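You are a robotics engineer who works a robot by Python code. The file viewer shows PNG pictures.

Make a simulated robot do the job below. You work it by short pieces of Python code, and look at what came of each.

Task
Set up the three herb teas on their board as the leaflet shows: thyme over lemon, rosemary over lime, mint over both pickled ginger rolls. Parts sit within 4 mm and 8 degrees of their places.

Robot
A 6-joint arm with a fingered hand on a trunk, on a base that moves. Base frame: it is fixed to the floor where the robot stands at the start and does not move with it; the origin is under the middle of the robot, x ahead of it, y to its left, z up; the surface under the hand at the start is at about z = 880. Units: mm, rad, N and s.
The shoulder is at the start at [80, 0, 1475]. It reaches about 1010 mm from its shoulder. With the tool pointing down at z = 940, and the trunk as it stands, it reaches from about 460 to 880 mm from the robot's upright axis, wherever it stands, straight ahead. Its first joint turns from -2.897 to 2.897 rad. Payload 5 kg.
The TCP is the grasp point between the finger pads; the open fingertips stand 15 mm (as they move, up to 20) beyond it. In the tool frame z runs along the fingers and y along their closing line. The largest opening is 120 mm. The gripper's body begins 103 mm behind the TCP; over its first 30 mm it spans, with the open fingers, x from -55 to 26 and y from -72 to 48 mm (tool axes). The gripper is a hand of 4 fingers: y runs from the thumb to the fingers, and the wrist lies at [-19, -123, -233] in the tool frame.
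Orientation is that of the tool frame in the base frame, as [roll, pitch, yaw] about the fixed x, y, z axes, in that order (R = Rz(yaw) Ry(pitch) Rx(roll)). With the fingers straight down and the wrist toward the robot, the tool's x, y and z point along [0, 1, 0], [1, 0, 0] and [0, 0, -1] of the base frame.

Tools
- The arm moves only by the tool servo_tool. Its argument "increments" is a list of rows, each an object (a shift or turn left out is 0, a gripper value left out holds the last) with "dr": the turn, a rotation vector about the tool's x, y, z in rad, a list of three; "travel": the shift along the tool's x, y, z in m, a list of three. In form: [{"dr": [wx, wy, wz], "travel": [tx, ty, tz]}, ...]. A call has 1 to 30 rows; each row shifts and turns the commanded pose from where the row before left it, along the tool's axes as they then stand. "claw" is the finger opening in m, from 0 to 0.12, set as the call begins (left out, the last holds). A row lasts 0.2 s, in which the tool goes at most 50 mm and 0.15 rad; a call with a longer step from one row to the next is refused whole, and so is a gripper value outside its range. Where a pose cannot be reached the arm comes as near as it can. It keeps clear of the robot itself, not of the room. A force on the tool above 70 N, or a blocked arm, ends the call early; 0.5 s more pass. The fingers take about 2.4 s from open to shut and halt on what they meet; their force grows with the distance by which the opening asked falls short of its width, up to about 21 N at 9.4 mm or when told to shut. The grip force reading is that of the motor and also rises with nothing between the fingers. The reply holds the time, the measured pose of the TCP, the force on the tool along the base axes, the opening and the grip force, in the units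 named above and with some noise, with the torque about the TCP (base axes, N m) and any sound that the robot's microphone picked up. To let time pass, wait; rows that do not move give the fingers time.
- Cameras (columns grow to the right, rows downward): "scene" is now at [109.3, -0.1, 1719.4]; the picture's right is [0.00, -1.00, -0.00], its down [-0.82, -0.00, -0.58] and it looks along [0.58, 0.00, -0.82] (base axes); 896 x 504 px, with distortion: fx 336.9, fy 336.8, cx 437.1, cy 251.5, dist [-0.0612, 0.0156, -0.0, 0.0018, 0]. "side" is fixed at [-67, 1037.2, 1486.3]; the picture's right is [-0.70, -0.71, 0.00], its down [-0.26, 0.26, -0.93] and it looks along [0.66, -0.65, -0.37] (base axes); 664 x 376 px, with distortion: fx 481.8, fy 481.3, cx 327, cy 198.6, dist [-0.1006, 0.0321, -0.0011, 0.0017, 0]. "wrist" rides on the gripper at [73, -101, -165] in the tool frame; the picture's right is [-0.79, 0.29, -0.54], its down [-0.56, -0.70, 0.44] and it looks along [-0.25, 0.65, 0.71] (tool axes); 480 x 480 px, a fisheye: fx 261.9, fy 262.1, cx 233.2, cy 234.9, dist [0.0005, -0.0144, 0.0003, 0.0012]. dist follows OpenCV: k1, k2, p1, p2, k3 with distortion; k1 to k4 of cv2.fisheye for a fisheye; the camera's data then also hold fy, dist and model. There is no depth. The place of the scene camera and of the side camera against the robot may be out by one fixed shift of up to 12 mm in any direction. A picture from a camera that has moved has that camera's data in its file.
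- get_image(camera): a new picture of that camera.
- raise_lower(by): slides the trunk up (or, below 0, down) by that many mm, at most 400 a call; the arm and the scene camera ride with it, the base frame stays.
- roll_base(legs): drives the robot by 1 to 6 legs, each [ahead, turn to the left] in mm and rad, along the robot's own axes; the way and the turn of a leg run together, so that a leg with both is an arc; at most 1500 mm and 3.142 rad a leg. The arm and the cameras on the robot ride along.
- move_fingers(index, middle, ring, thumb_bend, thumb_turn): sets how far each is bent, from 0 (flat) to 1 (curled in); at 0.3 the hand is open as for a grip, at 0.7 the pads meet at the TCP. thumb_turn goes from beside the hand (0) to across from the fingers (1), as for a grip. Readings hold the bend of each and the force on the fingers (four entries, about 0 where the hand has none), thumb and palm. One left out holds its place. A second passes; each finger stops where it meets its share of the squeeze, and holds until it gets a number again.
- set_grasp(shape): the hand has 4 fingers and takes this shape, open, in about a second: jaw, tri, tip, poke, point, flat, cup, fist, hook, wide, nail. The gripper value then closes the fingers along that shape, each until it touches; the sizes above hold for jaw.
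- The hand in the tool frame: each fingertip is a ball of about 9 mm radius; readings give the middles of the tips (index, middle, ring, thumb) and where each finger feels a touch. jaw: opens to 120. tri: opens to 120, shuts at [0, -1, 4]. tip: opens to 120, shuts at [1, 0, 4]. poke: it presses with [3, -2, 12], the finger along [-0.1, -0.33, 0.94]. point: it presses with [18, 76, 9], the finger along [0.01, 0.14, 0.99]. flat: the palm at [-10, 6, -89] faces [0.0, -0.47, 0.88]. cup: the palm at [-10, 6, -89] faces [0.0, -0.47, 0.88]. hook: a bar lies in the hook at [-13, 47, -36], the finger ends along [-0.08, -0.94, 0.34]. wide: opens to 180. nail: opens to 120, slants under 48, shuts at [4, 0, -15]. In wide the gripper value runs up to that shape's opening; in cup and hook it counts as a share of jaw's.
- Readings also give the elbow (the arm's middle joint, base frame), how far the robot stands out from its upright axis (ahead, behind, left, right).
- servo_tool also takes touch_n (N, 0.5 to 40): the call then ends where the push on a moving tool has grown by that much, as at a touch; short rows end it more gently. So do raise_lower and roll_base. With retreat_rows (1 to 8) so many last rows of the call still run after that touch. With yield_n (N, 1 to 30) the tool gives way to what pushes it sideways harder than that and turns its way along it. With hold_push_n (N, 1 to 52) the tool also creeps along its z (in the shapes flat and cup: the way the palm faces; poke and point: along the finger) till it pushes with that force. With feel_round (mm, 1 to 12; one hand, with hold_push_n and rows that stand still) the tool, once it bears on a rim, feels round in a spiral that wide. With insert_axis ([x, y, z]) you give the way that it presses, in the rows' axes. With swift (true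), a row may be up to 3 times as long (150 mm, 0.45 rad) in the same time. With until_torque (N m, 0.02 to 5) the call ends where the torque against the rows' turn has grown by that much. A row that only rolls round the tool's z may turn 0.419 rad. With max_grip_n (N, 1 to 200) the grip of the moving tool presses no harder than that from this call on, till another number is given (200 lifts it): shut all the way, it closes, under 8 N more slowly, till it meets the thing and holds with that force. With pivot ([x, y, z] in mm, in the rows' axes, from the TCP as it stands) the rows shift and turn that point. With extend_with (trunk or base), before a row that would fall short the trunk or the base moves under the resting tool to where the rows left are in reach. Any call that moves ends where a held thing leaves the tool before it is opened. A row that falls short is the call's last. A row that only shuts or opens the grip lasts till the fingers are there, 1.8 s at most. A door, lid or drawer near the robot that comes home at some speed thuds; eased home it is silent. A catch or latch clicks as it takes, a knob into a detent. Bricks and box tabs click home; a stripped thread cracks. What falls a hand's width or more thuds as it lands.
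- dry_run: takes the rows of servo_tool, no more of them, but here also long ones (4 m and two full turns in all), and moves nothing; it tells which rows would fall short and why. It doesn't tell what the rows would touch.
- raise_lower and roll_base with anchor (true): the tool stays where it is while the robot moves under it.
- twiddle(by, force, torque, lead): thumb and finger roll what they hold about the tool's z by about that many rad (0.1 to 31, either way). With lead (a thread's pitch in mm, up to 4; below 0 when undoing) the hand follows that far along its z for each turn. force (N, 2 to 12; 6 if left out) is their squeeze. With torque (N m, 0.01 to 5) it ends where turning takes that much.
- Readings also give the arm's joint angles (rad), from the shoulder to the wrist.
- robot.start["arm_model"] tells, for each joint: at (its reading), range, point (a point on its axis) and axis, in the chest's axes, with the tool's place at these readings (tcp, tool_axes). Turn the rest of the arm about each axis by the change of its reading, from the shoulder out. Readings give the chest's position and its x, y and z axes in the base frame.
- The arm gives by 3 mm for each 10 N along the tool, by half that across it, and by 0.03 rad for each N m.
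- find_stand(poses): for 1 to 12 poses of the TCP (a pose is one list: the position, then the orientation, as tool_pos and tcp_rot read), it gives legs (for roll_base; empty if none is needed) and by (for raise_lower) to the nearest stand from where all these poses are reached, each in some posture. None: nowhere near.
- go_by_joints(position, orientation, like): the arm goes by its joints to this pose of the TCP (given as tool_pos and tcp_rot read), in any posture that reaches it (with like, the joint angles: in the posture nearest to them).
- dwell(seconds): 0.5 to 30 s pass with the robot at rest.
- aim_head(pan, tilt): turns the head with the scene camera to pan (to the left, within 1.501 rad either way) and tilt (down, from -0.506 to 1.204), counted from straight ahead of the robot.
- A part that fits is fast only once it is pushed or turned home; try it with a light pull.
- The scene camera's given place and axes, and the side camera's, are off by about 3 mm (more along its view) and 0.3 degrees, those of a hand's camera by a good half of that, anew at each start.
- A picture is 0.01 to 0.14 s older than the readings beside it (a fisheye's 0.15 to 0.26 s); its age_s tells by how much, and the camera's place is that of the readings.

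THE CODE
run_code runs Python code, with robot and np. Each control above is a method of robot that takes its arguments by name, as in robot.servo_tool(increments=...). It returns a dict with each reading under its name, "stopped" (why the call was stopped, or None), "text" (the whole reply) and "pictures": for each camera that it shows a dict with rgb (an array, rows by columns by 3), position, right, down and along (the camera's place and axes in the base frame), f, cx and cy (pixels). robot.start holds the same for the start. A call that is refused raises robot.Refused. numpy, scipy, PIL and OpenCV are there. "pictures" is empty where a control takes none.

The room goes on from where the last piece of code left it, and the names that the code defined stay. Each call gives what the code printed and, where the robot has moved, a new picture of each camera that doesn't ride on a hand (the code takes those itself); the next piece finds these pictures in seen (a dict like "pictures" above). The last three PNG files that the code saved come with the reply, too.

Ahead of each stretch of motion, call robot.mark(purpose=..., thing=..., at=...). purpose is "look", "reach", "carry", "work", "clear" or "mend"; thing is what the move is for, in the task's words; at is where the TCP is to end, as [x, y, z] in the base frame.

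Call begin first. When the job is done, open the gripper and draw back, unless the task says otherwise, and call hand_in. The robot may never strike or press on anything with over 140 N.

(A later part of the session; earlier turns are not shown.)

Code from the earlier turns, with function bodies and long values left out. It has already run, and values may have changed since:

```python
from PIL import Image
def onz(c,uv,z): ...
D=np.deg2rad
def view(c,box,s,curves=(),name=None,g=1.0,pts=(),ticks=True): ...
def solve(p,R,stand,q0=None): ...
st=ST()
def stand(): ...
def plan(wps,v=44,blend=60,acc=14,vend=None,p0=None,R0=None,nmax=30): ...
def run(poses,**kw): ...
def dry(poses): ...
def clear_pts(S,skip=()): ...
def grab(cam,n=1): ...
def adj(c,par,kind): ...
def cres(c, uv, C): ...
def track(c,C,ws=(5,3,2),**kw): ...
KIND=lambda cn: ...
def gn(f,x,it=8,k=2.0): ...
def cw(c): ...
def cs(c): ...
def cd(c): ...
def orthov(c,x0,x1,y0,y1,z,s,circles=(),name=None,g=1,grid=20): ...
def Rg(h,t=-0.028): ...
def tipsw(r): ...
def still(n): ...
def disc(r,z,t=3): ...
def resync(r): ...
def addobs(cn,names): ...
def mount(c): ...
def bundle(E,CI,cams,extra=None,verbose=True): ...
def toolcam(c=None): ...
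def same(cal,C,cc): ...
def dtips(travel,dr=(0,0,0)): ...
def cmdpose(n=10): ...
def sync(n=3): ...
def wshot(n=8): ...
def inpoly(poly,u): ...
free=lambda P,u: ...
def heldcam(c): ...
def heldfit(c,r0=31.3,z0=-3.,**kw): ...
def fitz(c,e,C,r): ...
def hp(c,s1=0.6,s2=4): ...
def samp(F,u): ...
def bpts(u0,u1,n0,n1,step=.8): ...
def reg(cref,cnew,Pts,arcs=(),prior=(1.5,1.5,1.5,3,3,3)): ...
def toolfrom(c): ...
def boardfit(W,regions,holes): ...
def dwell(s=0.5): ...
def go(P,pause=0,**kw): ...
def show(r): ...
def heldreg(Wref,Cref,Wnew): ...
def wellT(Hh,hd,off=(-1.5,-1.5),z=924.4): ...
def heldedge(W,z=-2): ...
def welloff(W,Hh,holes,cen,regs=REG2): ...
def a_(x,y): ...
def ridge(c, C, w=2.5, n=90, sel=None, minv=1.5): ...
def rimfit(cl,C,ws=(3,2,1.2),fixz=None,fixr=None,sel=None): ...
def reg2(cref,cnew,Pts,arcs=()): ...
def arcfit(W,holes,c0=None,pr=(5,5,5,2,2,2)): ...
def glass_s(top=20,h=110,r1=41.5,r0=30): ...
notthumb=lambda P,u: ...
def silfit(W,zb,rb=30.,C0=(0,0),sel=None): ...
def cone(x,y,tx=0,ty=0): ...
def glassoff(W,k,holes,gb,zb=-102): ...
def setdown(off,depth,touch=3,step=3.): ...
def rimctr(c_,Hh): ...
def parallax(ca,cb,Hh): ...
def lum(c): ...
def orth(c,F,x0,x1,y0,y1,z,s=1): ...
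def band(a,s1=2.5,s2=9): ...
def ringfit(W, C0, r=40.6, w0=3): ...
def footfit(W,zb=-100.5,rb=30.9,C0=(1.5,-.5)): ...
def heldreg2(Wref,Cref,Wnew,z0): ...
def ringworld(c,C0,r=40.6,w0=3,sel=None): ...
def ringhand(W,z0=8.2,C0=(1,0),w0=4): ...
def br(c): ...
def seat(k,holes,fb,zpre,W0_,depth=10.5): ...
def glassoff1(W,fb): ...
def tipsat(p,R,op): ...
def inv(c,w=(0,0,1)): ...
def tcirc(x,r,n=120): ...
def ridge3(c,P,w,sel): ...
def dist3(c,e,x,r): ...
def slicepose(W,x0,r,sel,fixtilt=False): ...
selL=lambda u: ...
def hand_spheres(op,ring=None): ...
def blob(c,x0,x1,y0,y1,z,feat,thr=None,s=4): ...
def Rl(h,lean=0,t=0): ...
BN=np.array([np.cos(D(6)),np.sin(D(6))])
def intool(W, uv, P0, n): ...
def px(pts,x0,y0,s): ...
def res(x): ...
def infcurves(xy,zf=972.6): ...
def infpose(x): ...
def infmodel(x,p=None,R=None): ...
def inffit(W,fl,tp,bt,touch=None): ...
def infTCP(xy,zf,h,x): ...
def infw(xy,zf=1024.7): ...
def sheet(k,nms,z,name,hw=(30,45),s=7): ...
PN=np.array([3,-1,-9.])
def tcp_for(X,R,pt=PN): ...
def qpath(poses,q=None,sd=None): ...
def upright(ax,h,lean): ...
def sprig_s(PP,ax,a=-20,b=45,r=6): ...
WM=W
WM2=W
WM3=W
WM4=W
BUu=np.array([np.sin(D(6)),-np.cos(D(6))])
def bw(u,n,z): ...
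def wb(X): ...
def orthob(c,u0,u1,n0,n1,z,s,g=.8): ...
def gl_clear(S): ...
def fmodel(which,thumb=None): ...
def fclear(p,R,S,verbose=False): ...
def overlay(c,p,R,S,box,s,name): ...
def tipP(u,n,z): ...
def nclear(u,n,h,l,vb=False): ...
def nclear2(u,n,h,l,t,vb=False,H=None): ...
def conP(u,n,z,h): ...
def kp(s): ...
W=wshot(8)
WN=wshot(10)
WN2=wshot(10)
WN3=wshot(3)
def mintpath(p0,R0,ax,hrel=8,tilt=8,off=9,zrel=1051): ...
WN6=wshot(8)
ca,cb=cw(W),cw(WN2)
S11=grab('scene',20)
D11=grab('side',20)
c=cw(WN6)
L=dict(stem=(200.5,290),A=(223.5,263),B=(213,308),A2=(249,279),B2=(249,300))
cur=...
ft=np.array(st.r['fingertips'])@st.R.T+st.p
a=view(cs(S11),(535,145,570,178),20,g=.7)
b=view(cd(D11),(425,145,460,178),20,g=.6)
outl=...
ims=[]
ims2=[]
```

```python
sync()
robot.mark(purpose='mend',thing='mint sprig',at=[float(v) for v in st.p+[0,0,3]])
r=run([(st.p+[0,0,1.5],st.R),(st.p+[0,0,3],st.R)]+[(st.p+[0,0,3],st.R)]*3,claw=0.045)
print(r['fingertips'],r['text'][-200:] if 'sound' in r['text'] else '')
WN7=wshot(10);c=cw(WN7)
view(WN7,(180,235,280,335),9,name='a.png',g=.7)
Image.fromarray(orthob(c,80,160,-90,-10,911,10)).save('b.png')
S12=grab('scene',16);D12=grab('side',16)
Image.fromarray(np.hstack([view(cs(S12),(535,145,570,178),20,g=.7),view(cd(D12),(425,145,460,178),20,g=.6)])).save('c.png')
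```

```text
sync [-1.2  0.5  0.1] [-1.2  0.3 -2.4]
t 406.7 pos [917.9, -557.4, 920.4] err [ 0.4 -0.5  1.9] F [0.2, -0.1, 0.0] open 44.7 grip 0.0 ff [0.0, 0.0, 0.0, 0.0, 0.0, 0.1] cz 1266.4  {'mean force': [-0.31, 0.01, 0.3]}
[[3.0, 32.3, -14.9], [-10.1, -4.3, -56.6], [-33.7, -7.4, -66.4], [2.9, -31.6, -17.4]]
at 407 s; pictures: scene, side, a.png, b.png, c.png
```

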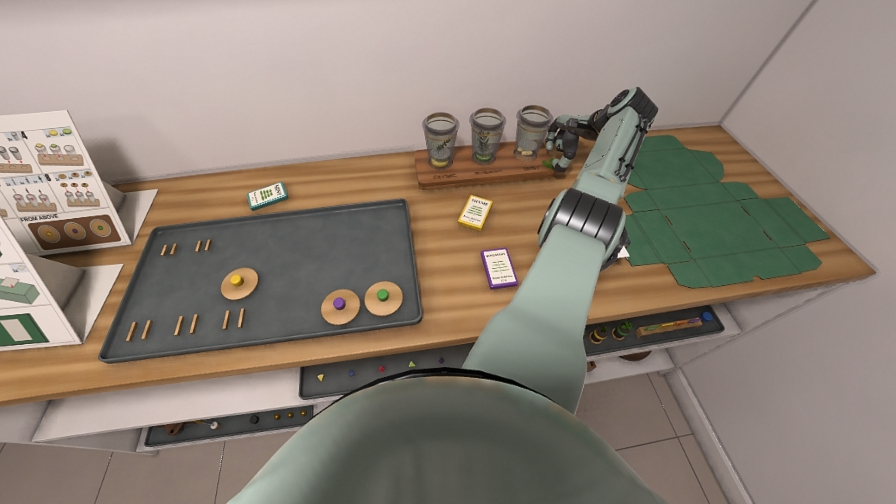

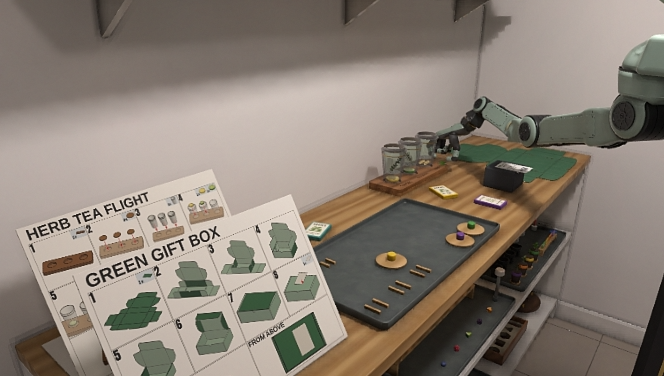

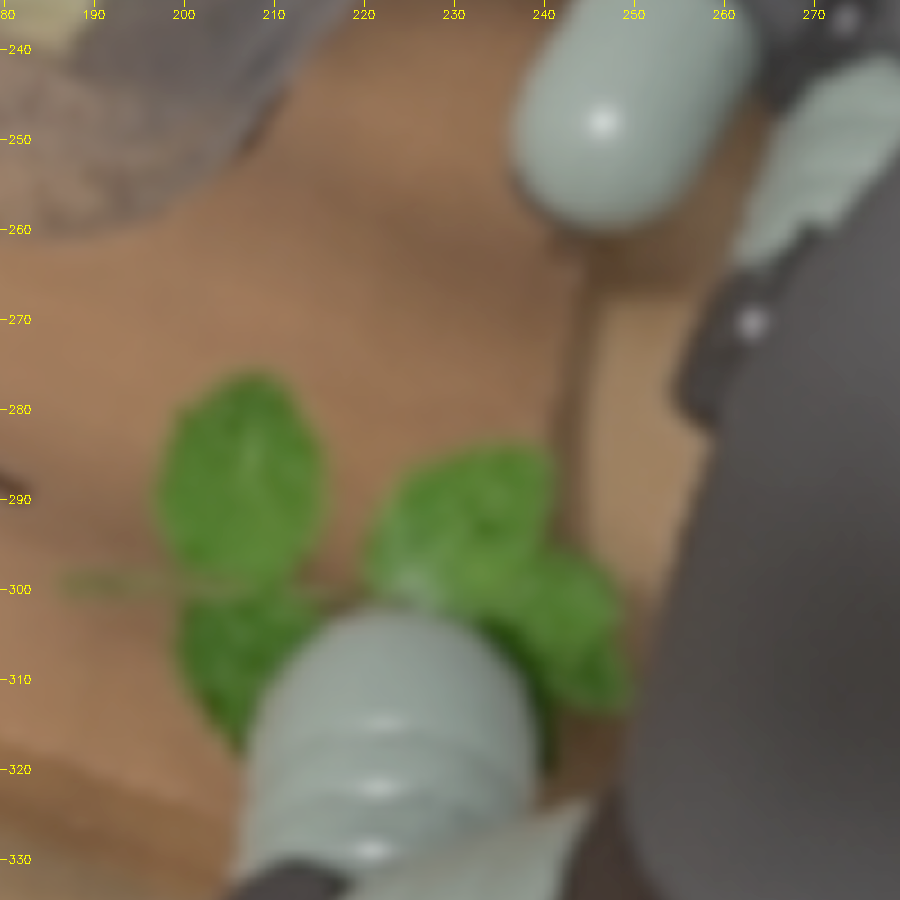

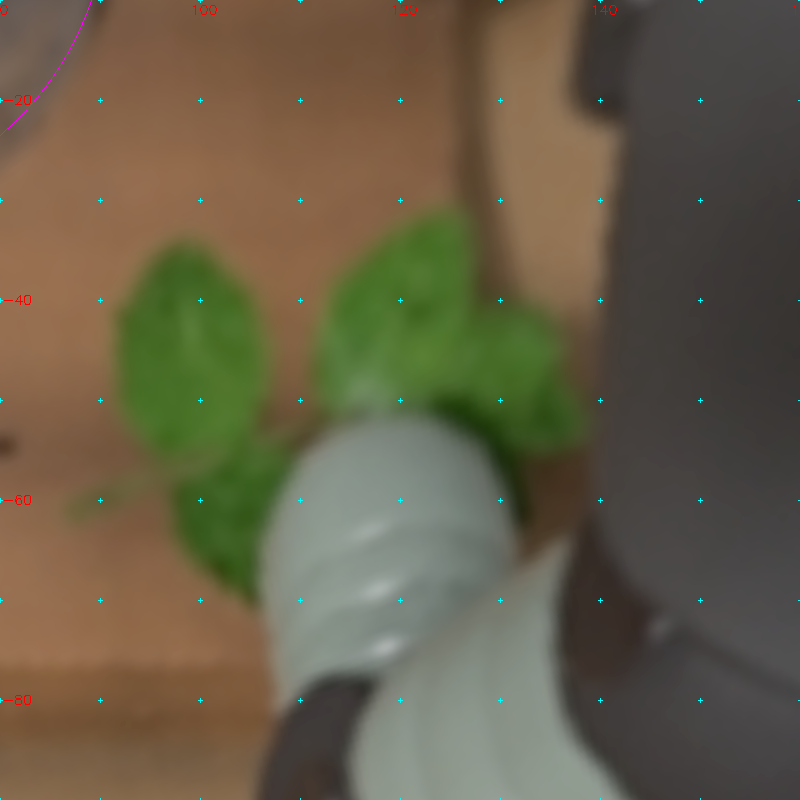

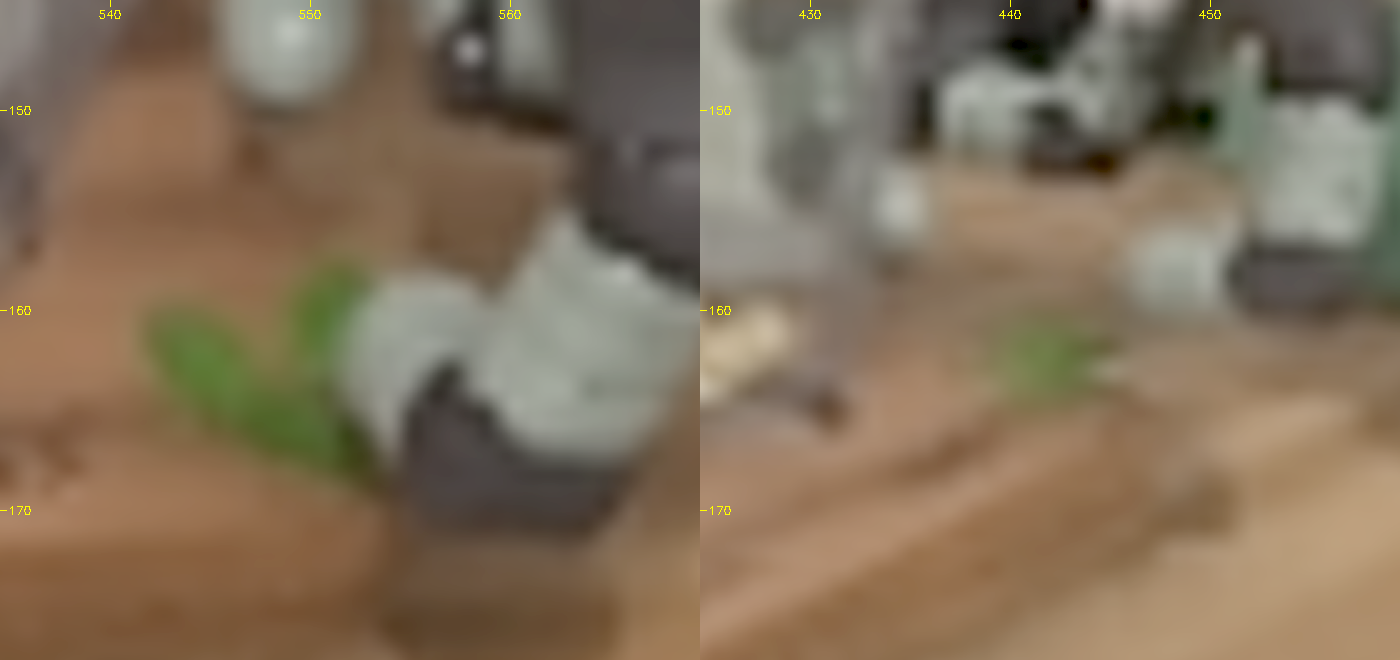

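```python
for i,r in enumerate(st.log):
    if 150<r['time_s']<250 and r['gripper_force']>1:
        ft=np.array(r['fingertips'])
        print(i,r['time_s'],r['shape'],np.round(r['tool_pos']).astype(int).tolist(),'op',r['opening'],'gf',r['gripper_force'],'ff',r['finger forces'][:5],'I',ft[0].tolist(),'M',ft[1].tolist(),'T',ft[3].tolist(),r.get('touch'),(r['stopped'] or '')[:40])
print()
for i,r in enumerate(st.log):
    if r['time_s']>285 and r.get('touch'): print(i,r['time_s'],r['shape'],r['opening'],r['finger forces'][:5],r['fingertips'][0],r['fingertips'][3],r['touch'])
```

```text
58 152.7 tri [944, -381, 1041] op 38.0 gf 4.6 ff [2.8, 1.4, 0.0, 0.0, 4.1] I [11.8, 26.0, 5.1] M [-11.4, 27.2, 4.9] T [-0.1, -30.0, 2.8] [[7.9, 20.3, 4.7], [-9.7, 20.8, 4.7], None, [1.0, -21.8, 3.2]] 
63 162.1 tri [716, 240, 901] op 38.5 gf 3.5 ff [1.1, 1.1, 0.1, 0.0, 4.6] I [11.0, 26.3, 4.7] M [-10.7, 25.5, 5.5] T [0.5, -30.9, 2.0] [[7.5, 20.2, 8.7], [-8.6, 20.6, 8.6], None, [3.2, -29.7, 11.7]] 
64 163.4 tri [717, 239, 910] op 33.0 gf 3.8 ff [0.1, 0.1, 0.0, 0.0, 0.0] I [10.7, 22.0, 3.7] M [-10.9, 21.6, 3.4] T [-0.1, -26.0, 2.9] None stopped in row 4: the held thing left th
70 173.6 nail [716, 237, 884] op 37.6 gf 5.1 ff [7.0, 0.0, 0.0, 0.1, 6.5] I [2.2, 28.3, -14.2] M [-11.4, -2.6, -66.8] T [4.3, -31.2, -15.7] [[-0.1, 21.8, -7.3], None, None, [0.9, -24.0, -6.7]] 
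71 175.1 nail [716, 236, 905] op 37.7 gf 4.8 ff [6.0, 0.1, 0.0, 0.1, 5.7] I [2.2, 28.3, -14.2] M [-11.4, -2.6, -66.8] T [2.9, -30.9, -16.0] [[0.0, 22.5, -7.0], None, None, [0.7, -23.4, -5.6]] 
72 179.8 nail [930, -264, 1024] op 37.7 gf 5.3 ff [6.9, 0.0, 0.1, 0.1, 6.9] I [2.2, 28.3, -14.2] M [-11.4, -2.6, -66.8] T [2.9, -30.9, -16.0] [[0.8, 22.5, -5.9], None, None, [1.0, -24.2, -6.0]] 
73 180.5 nail [928, -263, 1024] op 37.7 gf 4.9 ff [6.9, 0.0, 0.1, 0.1, 6.9] I [2.2, 28.3, -14.2] M [-11.4, -2.6, -66.8] T [2.9, -30.9, -16.0] [[0.3, 22.8, -6.2], None, None, [1.1, -23.9, -5.9]] 
79 192.5 nail [668, 204, 882] op 10.4 gf 4.4 ff [6.8, 0.0, 0.0, 0.0, 4.5] I [5.0, 12.9, -15.0] M [-10.7, -3.1, -68.0] T [2.3, -17.3, -16.9] [[5.7, 6.2, -11.7], None, None, [2.7, -8.8, -16.3]] 
80 199.0 nail [966, -500, 1038] op 9.4 gf 3.1 ff [3.2, 0.0, 0.0, 0.0, 3.3] I [5.0, 12.9, -15.0] M [-10.4, -4.2, -65.0] T [2.1, -18.0, -16.2] [[5.4, 6.3, -13.7], None, None, [3.1, -9.4, -14.8]] 
81 199.5 nail [967, -499, 1038] op 9.4 gf 2.7 ff [3.2, 0.1, 0.1, 0.0, 3.2] I [5.0, 12.9, -15.0] M [-10.9, -4.0, -64.1] T [2.9, -17.0, -16.1] [[4.6, 6.2, -13.5], None, None, [3.4, -9.0, -15.9]] 
82 201.0 nail [965, -502, 1022] op 9.4 gf 3.1 ff [3.2, 0.1, 0.1, 0.1, 3.2] I [5.0, 12.9, -15.0] M [-10.9, -4.0, -64.1] T [2.9, -17.0, -16.1] [[5.4, 5.7, -13.4], None, None, [3.6, -8.3, -15.0]] 
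88 212.9 nail [682, 356, 880] op 21.6 gf 5.1 ff [4.3, 0.1, 0.0, 0.0, 10.2] I [5.3, 15.1, -14.9] M [-10.9, -4.6, -59.3] T [2.6, -26.1, -17.7] [[5.6, 8.5, -13.9], None, None, [4.1, -19.5, -10.9]] 
89 214.2 nail [683, 352, 900] op 21.5 gf 4.4 ff [4.3, 0.0, 0.0, 0.0, 4.3] I [5.3, 15.1, -14.9] M [-11.0, -3.8, -66.1] T [2.6, -26.1, -17.7] [[5.4, 7.5, -14.8], None, None, [3.5, -18.3, -16.4]] 
90 220.8 nail [948, -503, 1036] op 21.5 gf 5.1 ff [4.0, 0.0, 0.0, 0.0, 4.0] I [5.3, 15.1, -14.9] M [-10.9, -3.7, -67.3] T [2.6, -26.1, -17.7] [[4.9, 8.7, -14.6], None, None, [2.7, -18.6, -17.3]] 
91 221.3 nail [948, -503, 1037] op 21.5 gf 5.1 ff [3.9, 0.0, 0.1, 0.1, 3.9] I [5.3, 15.1, -14.9] M [-10.9, -3.7, -67.3] T [2.6, -26.1, -17.7] [[4.6, 9.5, -15.3], None, None, [3.6, -18.0, -16.8]] 
92 222.8 nail [949, -501, 1020] op 21.5 gf 5.4 ff [4.0, 0.0, 0.0, 0.0, 4.0] I [5.3, 15.1, -14.9] M [-10.9, -3.7, -67.3] T [2.6, -26.1, -17.7] [[4.6, 9.0, -14.6], None, None, [1.8, -18.0, -16.1]] 
98 234.3 tri [638, -120, 973] op 81.1 gf 7.9 ff [4.8, 1.9, 0.0, 0.0, 7.1] I [10.9, 48.9, 5.6] M [-10.5, 47.9, 4.3] T [-0.2, -51.9, 4.2] [[11.5, 44.4, -2.7], [-10.1, 44.0, -3.0], None, [1.0, -45.3, 0.4]] 
99 239.4 tri [955, -497, 1127] op 80.7 gf 7.9 ff [4.9, 1.2, 0.1, 0.0, 6.3] I [10.9, 48.9, 5.6] M [-11.8, 47.3, 4.5] T [0.6, -51.0, 4.0] [[11.1, 44.5, -2.8], [-10.2, 44.6, -4.0], None, [2.6, -44.2, 1.2]] 
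100 239.9 tri [956, -497, 1127] op 80.7 gf 8.3 ff [4.9, 1.2, 0.0, 0.0, 6.3] I [10.9, 48.9, 5.6] M [-11.8, 47.3, 4.5] T [0.6, -51.0, 4.0] [[10.9, 45.2, -2.2], [-10.4, 45.4, -3.5], None, [2.2, -44.4, -0.3]] 
101 241.7 tri [954, -498, 1039] op 80.5 gf 7.8 ff [5.0, 1.0, 0.0, 0.0, 6.2] I [10.9, 48.9, 5.6] M [-11.8, 47.3, 4.5] T [0.6, -51.0, 4.0] [[10.7, 44.8, -2.3], [-10.4, 44.8, -3.7], None, [2.1, -44.0, -0.3]] 
102 242.9 tri [956, -498, 1037] op 80.3 gf 8.2 ff [4.8, 1.3, 0.0, 0.0, 6.3] I [10.9, 48.9, 5.6] M [-11.8, 47.3, 4.5] T [0.6, -51.0, 4.0] [[10.9, 44.7, -2.9], [-9.9, 44.5, 0.5], None, [3.0, -44.5, -0.2]] stopped in row 4: the force on the tool 
103 243.5 tri [956, -498, 1037] op 80.3 gf 7.8 ff [4.9, 1.2, 0.1, 0.0, 6.2] I [10.9, 48.9, 5.6] M [-11.8, 47.3, 4.5] T [0.6, -51.0, 4.0] [[11.3, 44.4, -2.8], [-9.6, 44.5, -2.7], None, [2.2, -44.2, 0.2]] 

124 294.3 nail 24.1 [1.8, 0.0, 0.1, 0.0, 1.9] [4.1, 20.8, -15.3] [3.4, -21.9, -17.0] [[-1.9, 14.5, -6.3], None, None, [-2.2, -17.2, -7.1]]
125 296.2 nail 3.6 [5.3, 0.0, 0.0, 0.0, 8.2] [5.3, 7.7, -15.0] [3.4, -14.7, -16.9] [[4.1, 2.4, -10.8], None, None, [3.1, -8.4, -8.6]]
126 297.7 nail 1.9 [2.7, 0.0, 0.0, 0.0, 3.5] [5.3, 8.0, -14.3] [3.3, -14.1, -17.6] [[4.1, 1.2, -7.5], None, None, [2.1, -8.3, -9.3]]
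127 303.8 nail 0.9 [3.7, 0.0, 0.1, 0.0, 5.8] [4.6, 6.7, -13.9] [3.3, -14.1, -17.6] [[4.9, 1.2, -7.2], None, None, [3.4, -6.7, -8.0]]
132 312.8 nail 42.4 [2.0, 0.1, 0.1, 0.0, 1.1] [2.7, 29.5, -14.8] [2.9, -31.4, -16.3] [[-2.1, 23.9, -7.0], None, None, [-3.1, -33.6, -7.0]]
133 314.7 nail 19.2 [7.5, 0.1, 0.1, 0.1, 5.9] [5.7, 18.0, -15.5] [3.7, -20.4, -16.6] [[0.5, 11.0, -8.4], None, None, [1.4, -14.5, -16.5]]
134 316.2 nail 18.5 [2.8, 0.0, 0.0, 0.1, 2.9] [3.7, 16.7, -13.8] [3.2, -21.0, -16.5] [[0.8, 11.3, -7.6], None, None, [2.2, -14.1, -16.7]]
135 322.3 nail 17.3 [7.8, 0.0, 0.1, 0.0, 4.4] [3.9, 16.1, -13.5] [3.6, -20.8, -17.9] [[3.3, 11.3, -10.9], None, None, [2.8, -13.9, -15.6]]
136 322.8 nail 17.3 [7.7, 0.0, 0.1, 0.0, 4.5] [3.9, 16.1, -13.5] [3.6, -20.8, -17.9] [[3.5, 11.3, -10.5], None, None, [2.7, -14.1, -16.2]]
141 331.4 nail 48.1 [3.3, 0.1, 0.0, 0.0, 0.1] [3.2, 32.9, -15.4] [3.2, -34.2, -17.3] [[7.2, 28.0, -5.4], None, None, None]
142 333.5 nail 23.2 [5.4, 0.1, 0.0, 0.0, 4.4] [3.8, 19.8, -15.7] [3.4, -21.7, -16.9] [[7.6, 13.7, -11.8], None, None, [6.4, -14.5, -14.5]]
143 335.0 nail 17.8 [4.7, 0.0, 0.0, 0.0, 2.7] [3.7, 17.2, -14.0] [2.6, -19.3, -17.5] [[5.5, 10.7, -7.2], None, None, [6.9, -11.4, -15.9]]
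144 335.5 nail 17.1 [4.2, 0.1, 0.0, 0.1, 2.0] [3.7, 17.2, -14.0] [2.8, -20.7, -15.7] [[6.4, 10.5, -6.3], None, None, [6.7, -12.8, -15.4]]
145 337.0 nail 17.1 [3.9, 0.0, 0.1, 0.1, 2.0] [3.7, 17.2, -14.0] [2.8, -20.7, -15.7] [[5.9, 10.7, -7.3], None, None, [6.9, -12.8, -15.1]]
161 363.9 fingers 64.7 [3.3, 0.1, 0.1, 0.0, 0.1] [14.8, 115.8, -29.2] [21.3, 35.9, -30.3] [[12.0, 115.0, -23.1], None, None, None]
162 365.9 fingers 65.4 [2.2, 0.1, 0.1, 0.1, 0.0] [14.3, 115.5, -31.3] [21.3, 35.9, -30.3] [[11.0, 117.1, -24.3], None, None, None]
163 370.4 fingers 64.3 [0.3, 0.1, 0.1, 0.1, 0.1] [15.1, 114.8, -28.7] [21.3, 35.9, -30.3] [[13.6, 118.7, -21.8], None, None, None]
168 380.8 fingers 48.4 [3.2, 0.0, 0.0, 0.0, 0.0] [12.7, 94.7, -10.3] [21.9, 35.9, -31.8] [[13.9, 100.2, -4.7], None, None, None]
169 382.5 fingers 62.4 [0.7, 0.1, 0.0, 0.0, 0.1] [16.4, 113.8, -27.0] [21.9, 35.9, -31.8] [[15.8, 113.8, -19.2], None, None, None]
170 385.2 fingers 63.7 [0.5, 0.0, 0.1, 0.1, 0.0] [14.9, 114.6, -27.6] [21.9, 35.9, -31.8] [[11.1, 115.0, -22.5], None, None, None]
171 388.5 fingers 64.9 [3.1, 0.1, 0.0, 0.0, 0.1] [12.7, 116.1, -30.2] [21.9, 35.9, -31.8] [[10.3, 115.1, -24.5], None, None, None]
172 391.6 fingers 63.4 [2.8, 0.0, 0.0, 0.1, 0.0] [14.1, 114.2, -27.9] [21.9, 35.9, -31.8] [[13.8, 114.2, -21.1], None, None, None]
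178 402.7 nail 45.8 [0.0, 0.1, 0.1, 0.0, 3.6] [2.7, 32.3, -16.2] [2.6, -33.0, -17.4] [None, None, None, [-4.1, -35.4, -6.9]]
179 403.4 nail 35.5 [0.0, 0.0, 0.0, 0.1, 2.5] [2.9, 25.3, -15.3] [3.3, -26.5, -16.7] [None, None, None, [-3.5, -29.2, -7.4]]
180 404.2 nail 21.7 [1.8, 0.1, 0.0, 0.0, 3.2] [4.6, 18.0, -14.0] [2.3, -22.4, -16.8] [[1.6, 13.3, -11.5], None, None, [5.2, -15.9, -9.1]]
at 407 s; pictures: none, as the robot has not moved
```

```python
print(wb(st.p+st.R@PN))
for cand in((12,-8,-1.5),(10,-8,-1.5),(8,-9,-1.5),(6,-9,-1.5),(10,-6,-1.5),(12,-6,-1.5),(14,-6,-1.5)):
    R=Rl(cand[0],cand[1],D(cand[2]));p=tcp_for(bw(113,-54,911.5),R);q,e,_=solve(p,R,stand(),np.array(st.r['joint angles']))
    print(cand,round(e,1),'q4 %.2f'%q[3],nclear2(113,-54,*cand,True),wb(np.array(st.r['fingertips'])[[0,3]]@R.T+p).round(1).tolist(),p.round(1))
```

```text
[112.95 -44.82 927.94]
(12, -8, -1.5) 0.6 q4 0.21 {'G1': 231.2, 'G2': 115.0, 'G3': 3.6, 'wall': 68.8} [[110.5, -20.9, 918.2], [117.4, -84.5, 919.0]] [ 908.7 -558.4  902.2]
(10, -8, -1.5) 0.0 q4 0.40 {'G1': 232.2, 'G2': 116.0, 'G3': 4.5, 'wall': 68.8} [[111.6, -20.9, 918.2], [116.3, -84.7, 919.0]] [ 908.7 -558.5  902.2]
(8, -9, -1.5) 0.0 q4 0.44 {'G1': 231.5, 'G2': 118.6, 'G3': 7.0, 'wall': 68.8} [[112.9, -20.8, 918.2], [115.4, -84.7, 919.0]] [ 908.6 -558.3  902.2]
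(6, -9, -1.5) 0.0 q4 0.53 {'G1': 227.3, 'G2': 119.6, 'G3': 8.0, 'wall': 68.9} [[114.1, -20.9, 918.2], [114.3, -84.8, 919.0]] [ 908.5 -558.4  902.2]
(10, -6, -1.5) 0.0 q4 0.52 {'G1': 228.0, 'G2': 112.9, 'G3': 1.7, 'wall': 68.9} [[111.4, -20.9, 918.2], [116.0, -84.7, 919.0]] [ 908.7 -558.8  902.3]
(12, -6, -1.5) 0.0 q4 0.43 {'G1': 228.0, 'G2': 111.9, 'G3': 0.7, 'wall': 69.0} [[110.2, -21.0, 918.2], [117.1, -84.5, 919.0]] [ 908.8 -558.7  902.3]
(14, -6, -1.5) 0.0 q4 0.28 {'G1': 227.0, 'G2': 110.9, 'G3': -0.2, 'wall': 69.1} [[109.1, -21.1, 918.2], [118.2, -84.4, 919.0]] [ 908.9 -558.7  902.3]
at 407 s; pictures: none, as the robot has not moved
```

```python
R2=Rl(8,-10,D(-1.5));p2=tcp_for(bw(113.5,-54,911.7),R2);print(p2)
robot.mark(purpose='mend',thing='mint sprig',at=[float(v) for v in p2])
P=plan([(p2+np.r_[0.5*BUu-1*BN,11],R2,8),(p2,R2,0)],v=9,acc=6,vend=3)
print(len(P),[round(fclear(p,R,hand_spheres(45,True),True)['G3']) for p,R in P])
r=go(P,pause=1)
print(r['fingertips'],r['joint angles'])
WN8=wshot(10);c=cw(WN8)
view(WN8,(180,235,280,335),9,name='a.png',g=.7)
Image.fromarray(orthob(c,80,160,-95,-15,912,10)).save('b.png')
ft=np.array(r['fingertips'])@st.R.T+st.p;print(wb(ft).round(1))
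```

```text
[ 908.63 -558.68  902.34]
8 [7, 6, 6, 5, 5, 7, 9, 9]
t 408.6 pos [908.6, -559.0, 902.1] err [-0.  -0.3 -0.2] F [0.0, 0.5, 0.6] open 44.7 grip 0.1 ff [0.0, 0.1, 0.0, 0.0, 0.1, 0.0] cz 1266.4  
[[3.0, 32.3, -14.9], [-10.1, -4.3, -56.6], [-33.7, -7.4, -66.4], [2.9, -31.6, -17.4]] [0.546, 1.176, 0.0, 0.449, 0.581, -1.236, -0.752]
[[113.5 -20.8 918.4]
 [134.8 -57.8 956.2]
 [159.8 -60.3 961.7]
 [116.  -84.7 919.2]]
at 409 s; pictures: scene, side, a.png, b.png
```

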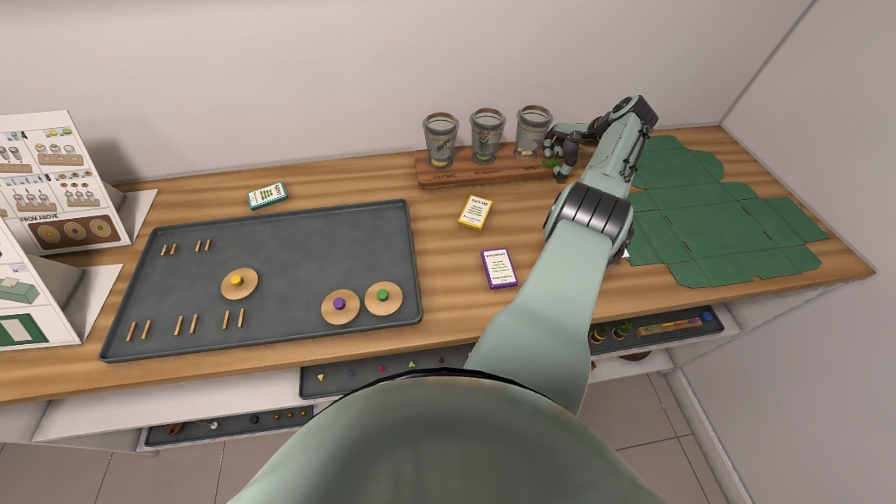

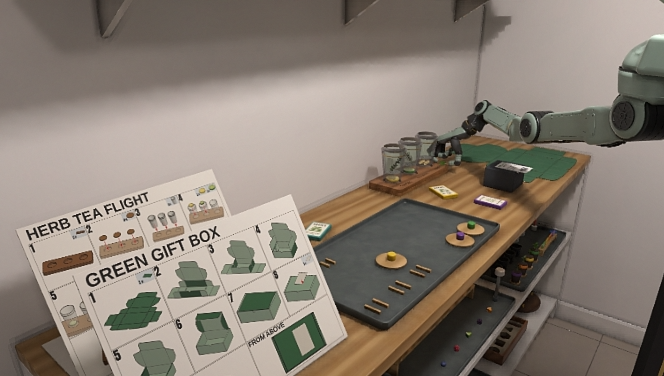

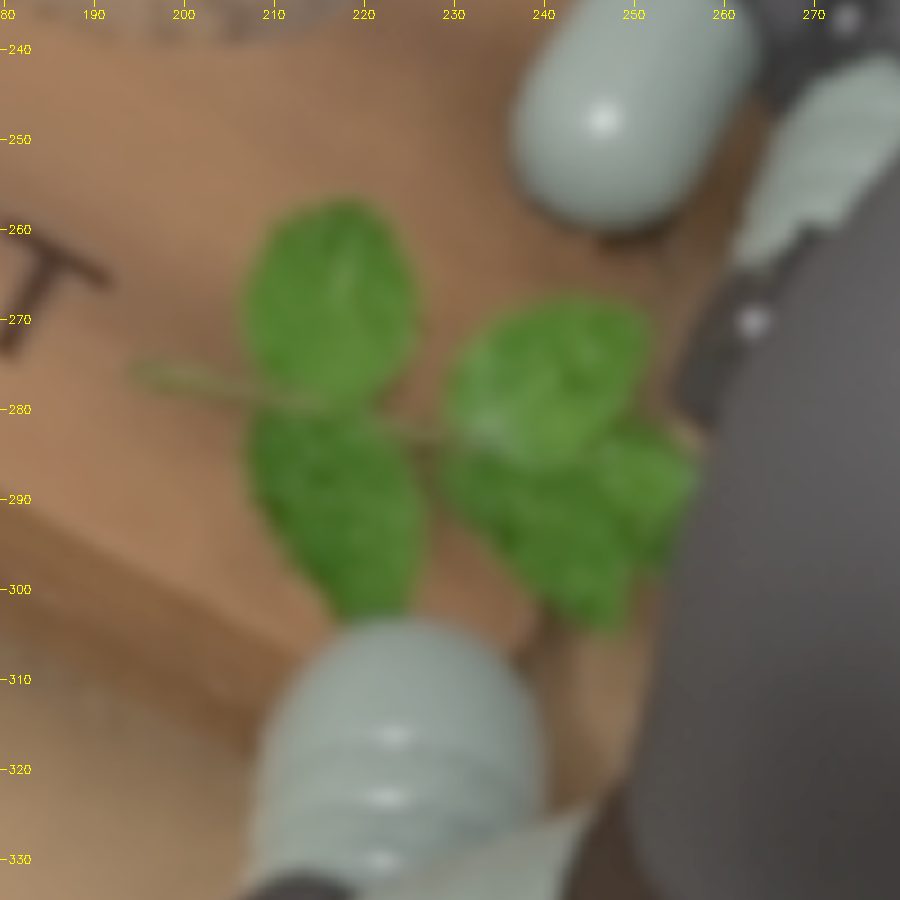

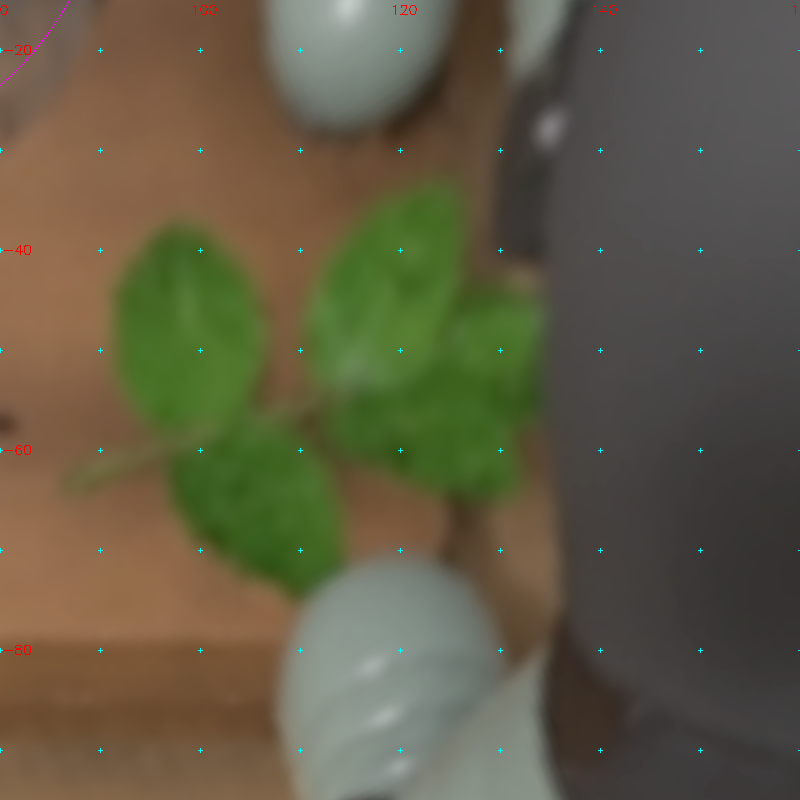

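```python
p3=st.p+np.r_[1.5*BUu-1*BN,0]
r=run([(p3,st.R)]*7,claw=0.0,max_grip_n=3)
print(r['fingertips'],r.get('touch'))
WN9=wshot(6);c=cw(WN9)
view(WN9,(180,235,280,335),9,name='a.png',g=.7);
```

```text
t 410.5 pos [906.8, -559.6, 904.4] err [-1.   0.7  2.1] F [-1.0, 0.2, 1.8] open 19.9 grip 2.8 ff [2.2, 0.1, 0.1, 0.0, 3.4, 0.1] cz 1267.2  {'mean force': [0.0, -0.15, 0.73], 'touch': [[1.1, 10.3, -13.0], None, None, [0.6, -15.7, -9.7]]}
[[4.5, 17.2, -14.5], [-11.7, -4.4, -59.8], [-33.3, -8.7, -70.5], [3.3, -22.2, -17.4]] [[1.1, 10.3, -13.0], None, None, [0.6, -15.7, -9.7]]
at 410 s; pictures: scene, side, a.png
```

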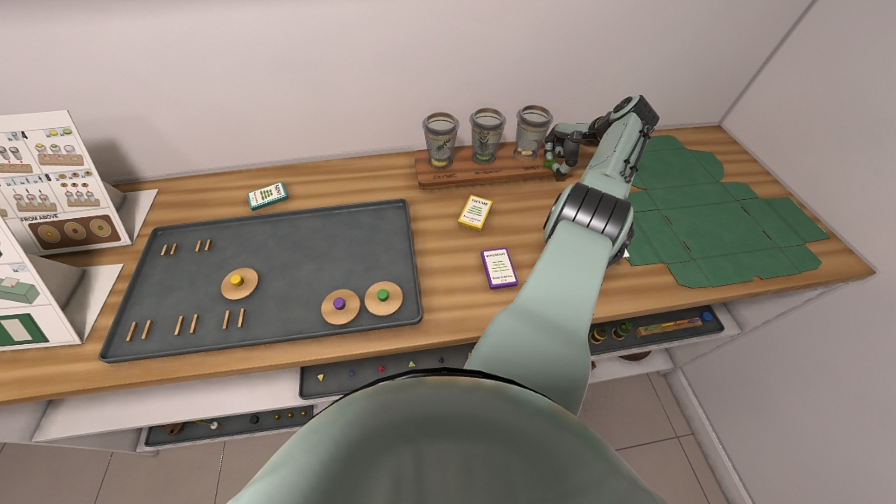

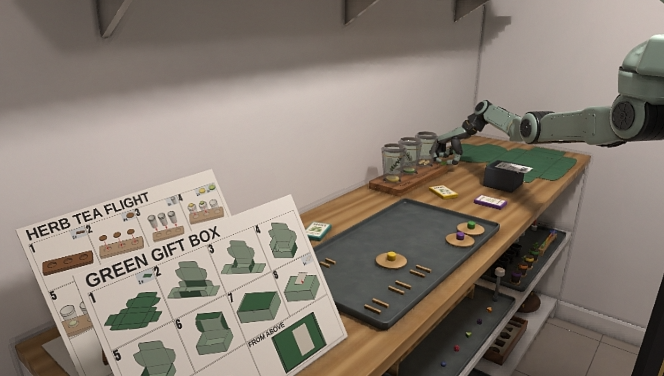

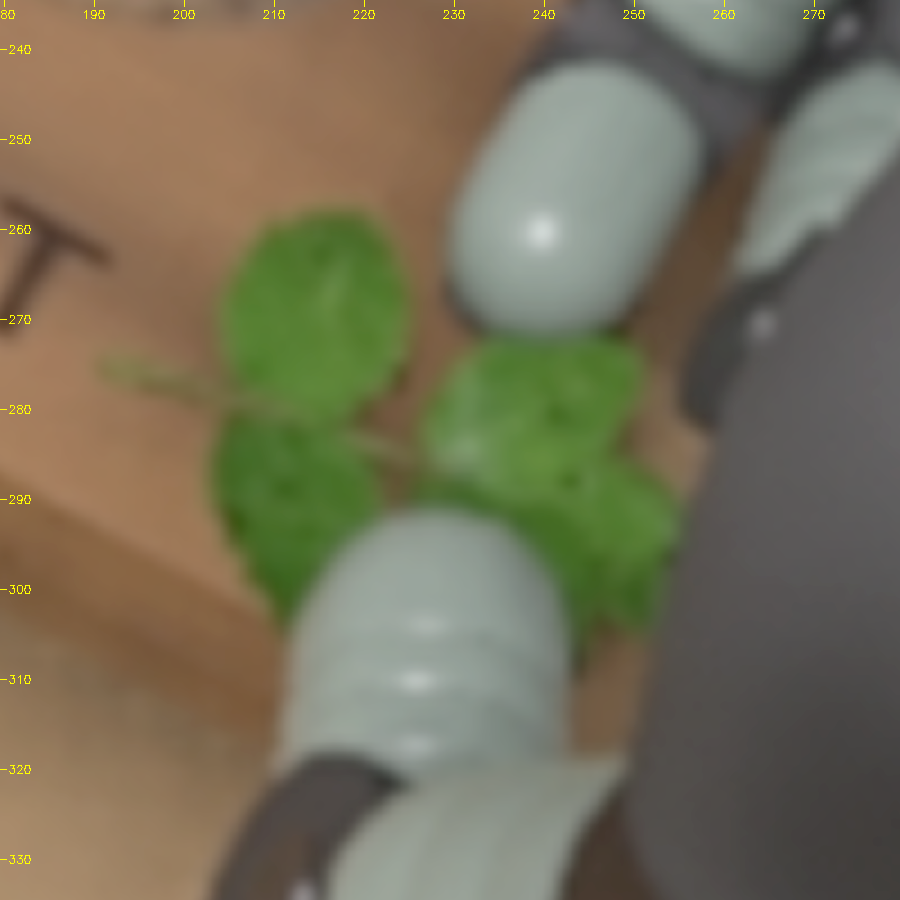

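```python
p4=st.p.copy()
r=run([(p4+[0,0,d],st.R) for d in(.8,1.6,2.5,2.5,2.5)])
print(r['fingertips'],r.get('touch'))
WN10=wshot(6);c=cw(WN10)
view(WN10,(180,235,280,335),9,name='a.png',g=.7);
```

```text
t 411.6 pos [907.7, -560.8, 905.9] err [-0.1 -0.5  1.1] F [-0.5, -0.5, 0.5] open 17.1 grip 3.6 ff [1.9, 0.0, 0.0, 0.1, 3.3, 0.0] cz 1267.1  {'mean force': [0.04, 0.27, 1.32], 'touch': [[1.1, 9.0, -13.3], None, None, [0.9, -15.2, -9.7]]}
[[4.0, 16.2, -14.7], [-10.9, -3.7, -63.2], [-33.1, -6.9, -71.9], [2.7, -21.3, -15.8]] [[1.1, 9.0, -13.3], None, None, [0.9, -15.2, -9.7]]
at 412 s; pictures: scene, side, a.png
```

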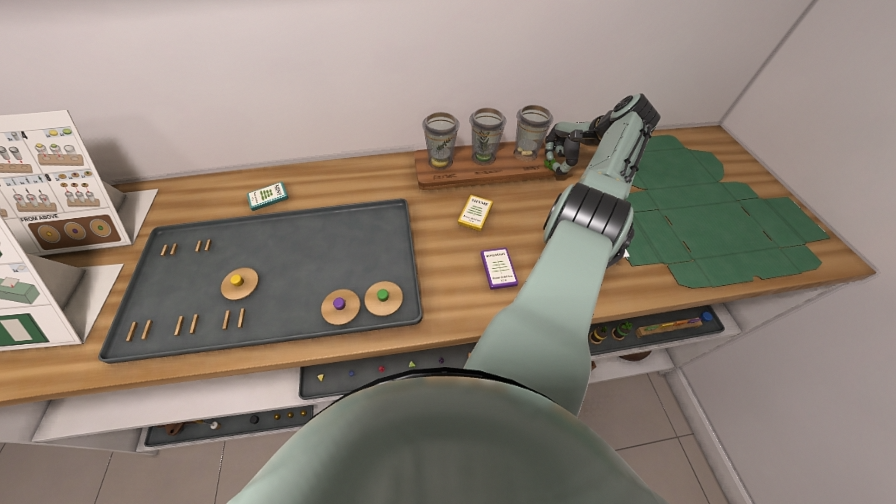

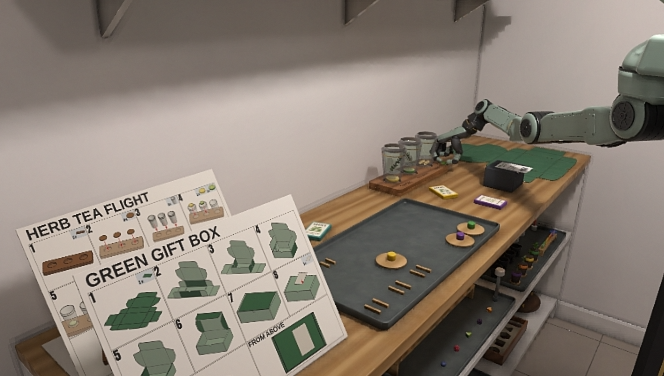

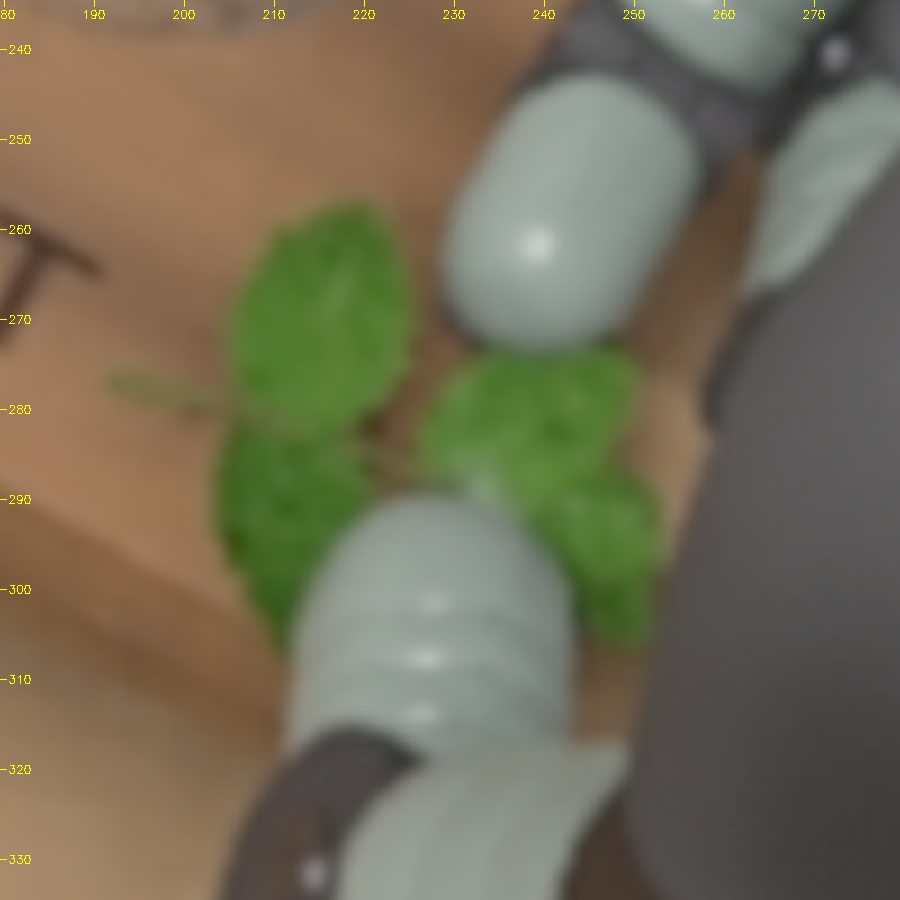

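```python
r=run([(p4+[0,0,d],st.R) for d in(3.2,3.9,4.5,4.5,4.5)])
print(r['fingertips'],r.get('touch'))
WN11=wshot(6);c=cw(WN11)
view(WN11,(180,235,280,335),9,name='a.png',g=.7);
```

```text
t 412.8 pos [908.5, -559.9, 908.2] err [0.7 0.4 1.4] F [-0.7, 0.4, 0.3] open 16.5 grip 3.0 ff [2.6, 0.0, 0.1, 0.1, 4.1, 0.0] cz 1267.1  {'mean force': [-0.18, -0.15, 0.62], 'touch': [[0.3, 8.2, -12.4], None, None, [0.3, -14.0, -7.7]]}
[[4.0, 16.2, -14.7], [-10.9, -3.7, -63.2], [-33.1, -6.9, -71.9], [2.7, -21.3, -15.8]] [[0.3, 8.2, -12.4], None, None, [0.3, -14.0, -7.7]]
at 413 s; pictures: scene, side, a.png
```

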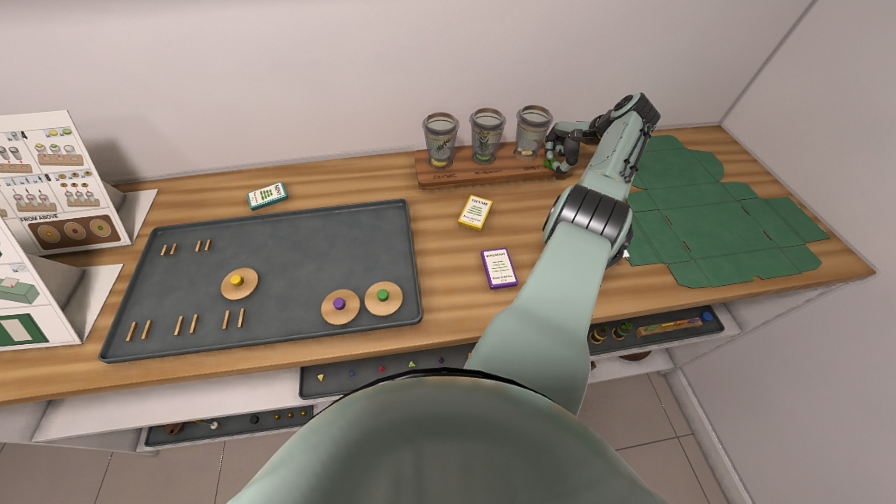

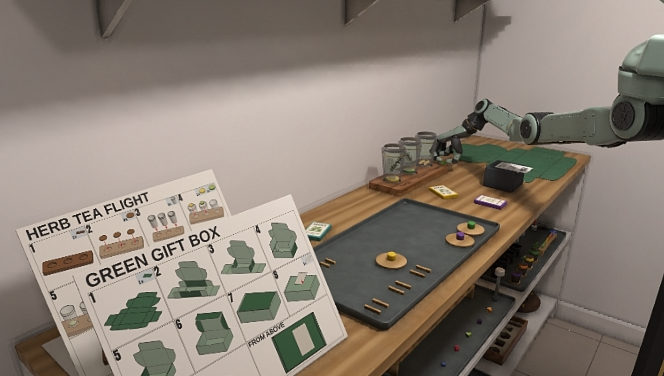

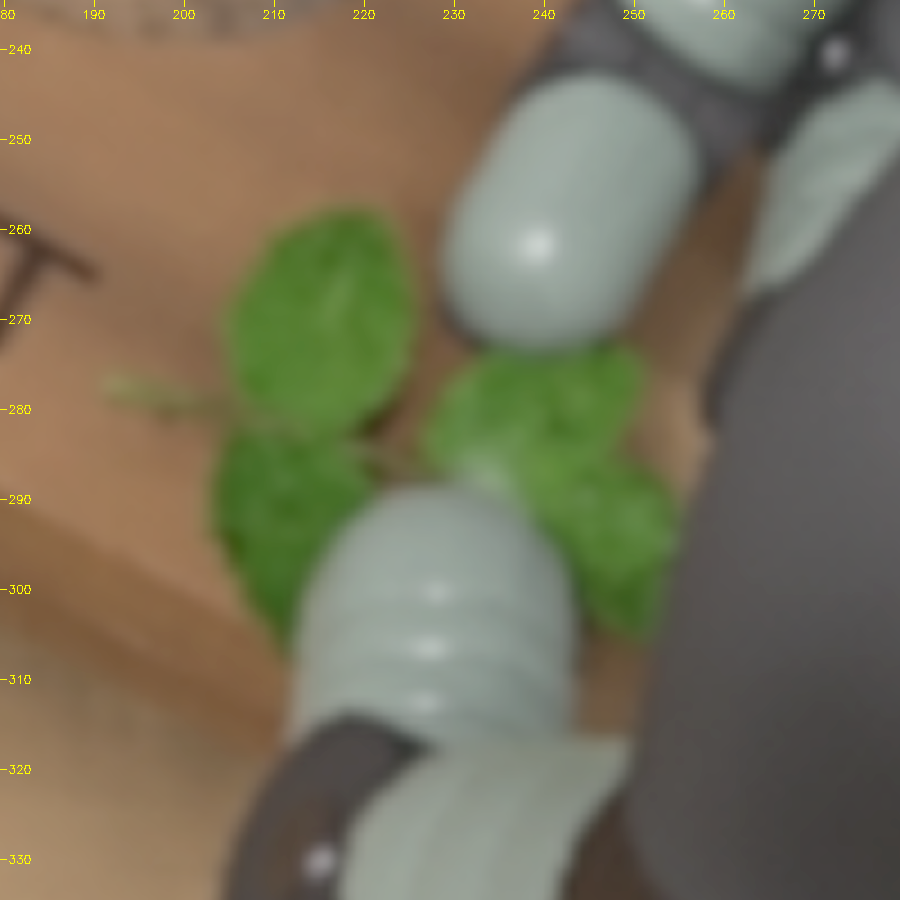

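```python
r=run([(p4+[0,0,d],st.R) for d in(5,5.5,5.5,5.5,5.5)],claw=0.0,max_grip_n=6)
print(r['fingertips'],r.get('touch'))
WN12=wshot(6);c=cw(WN12)
view(WN12,(180,235,280,335),9,name='a.png',g=.7);
```

```text
t 413.9 pos [907.9, -559.8, 909.5] err [0.1 0.5 1.7] F [0.3, -0.1, -0.2] open 14.7 grip 5.7 ff [3.9, 0.1, 0.0, 0.0, 6.8, 0.1] cz 1267.1  {'mean force': [-0.37, -0.04, 0.22], 'touch': [[0.5, 9.6, -12.8], None, None, [0.3, -14.3, -7.7]]}
[[5.0, 14.6, -13.9], [-11.7, -2.8, -66.8], [-33.0, -5.4, -75.0], [2.3, -19.6, -16.1]] [[0.5, 9.6, -12.8], None, None, [0.3, -14.3, -7.7]]
at 414 s; pictures: scene, side, a.png
```

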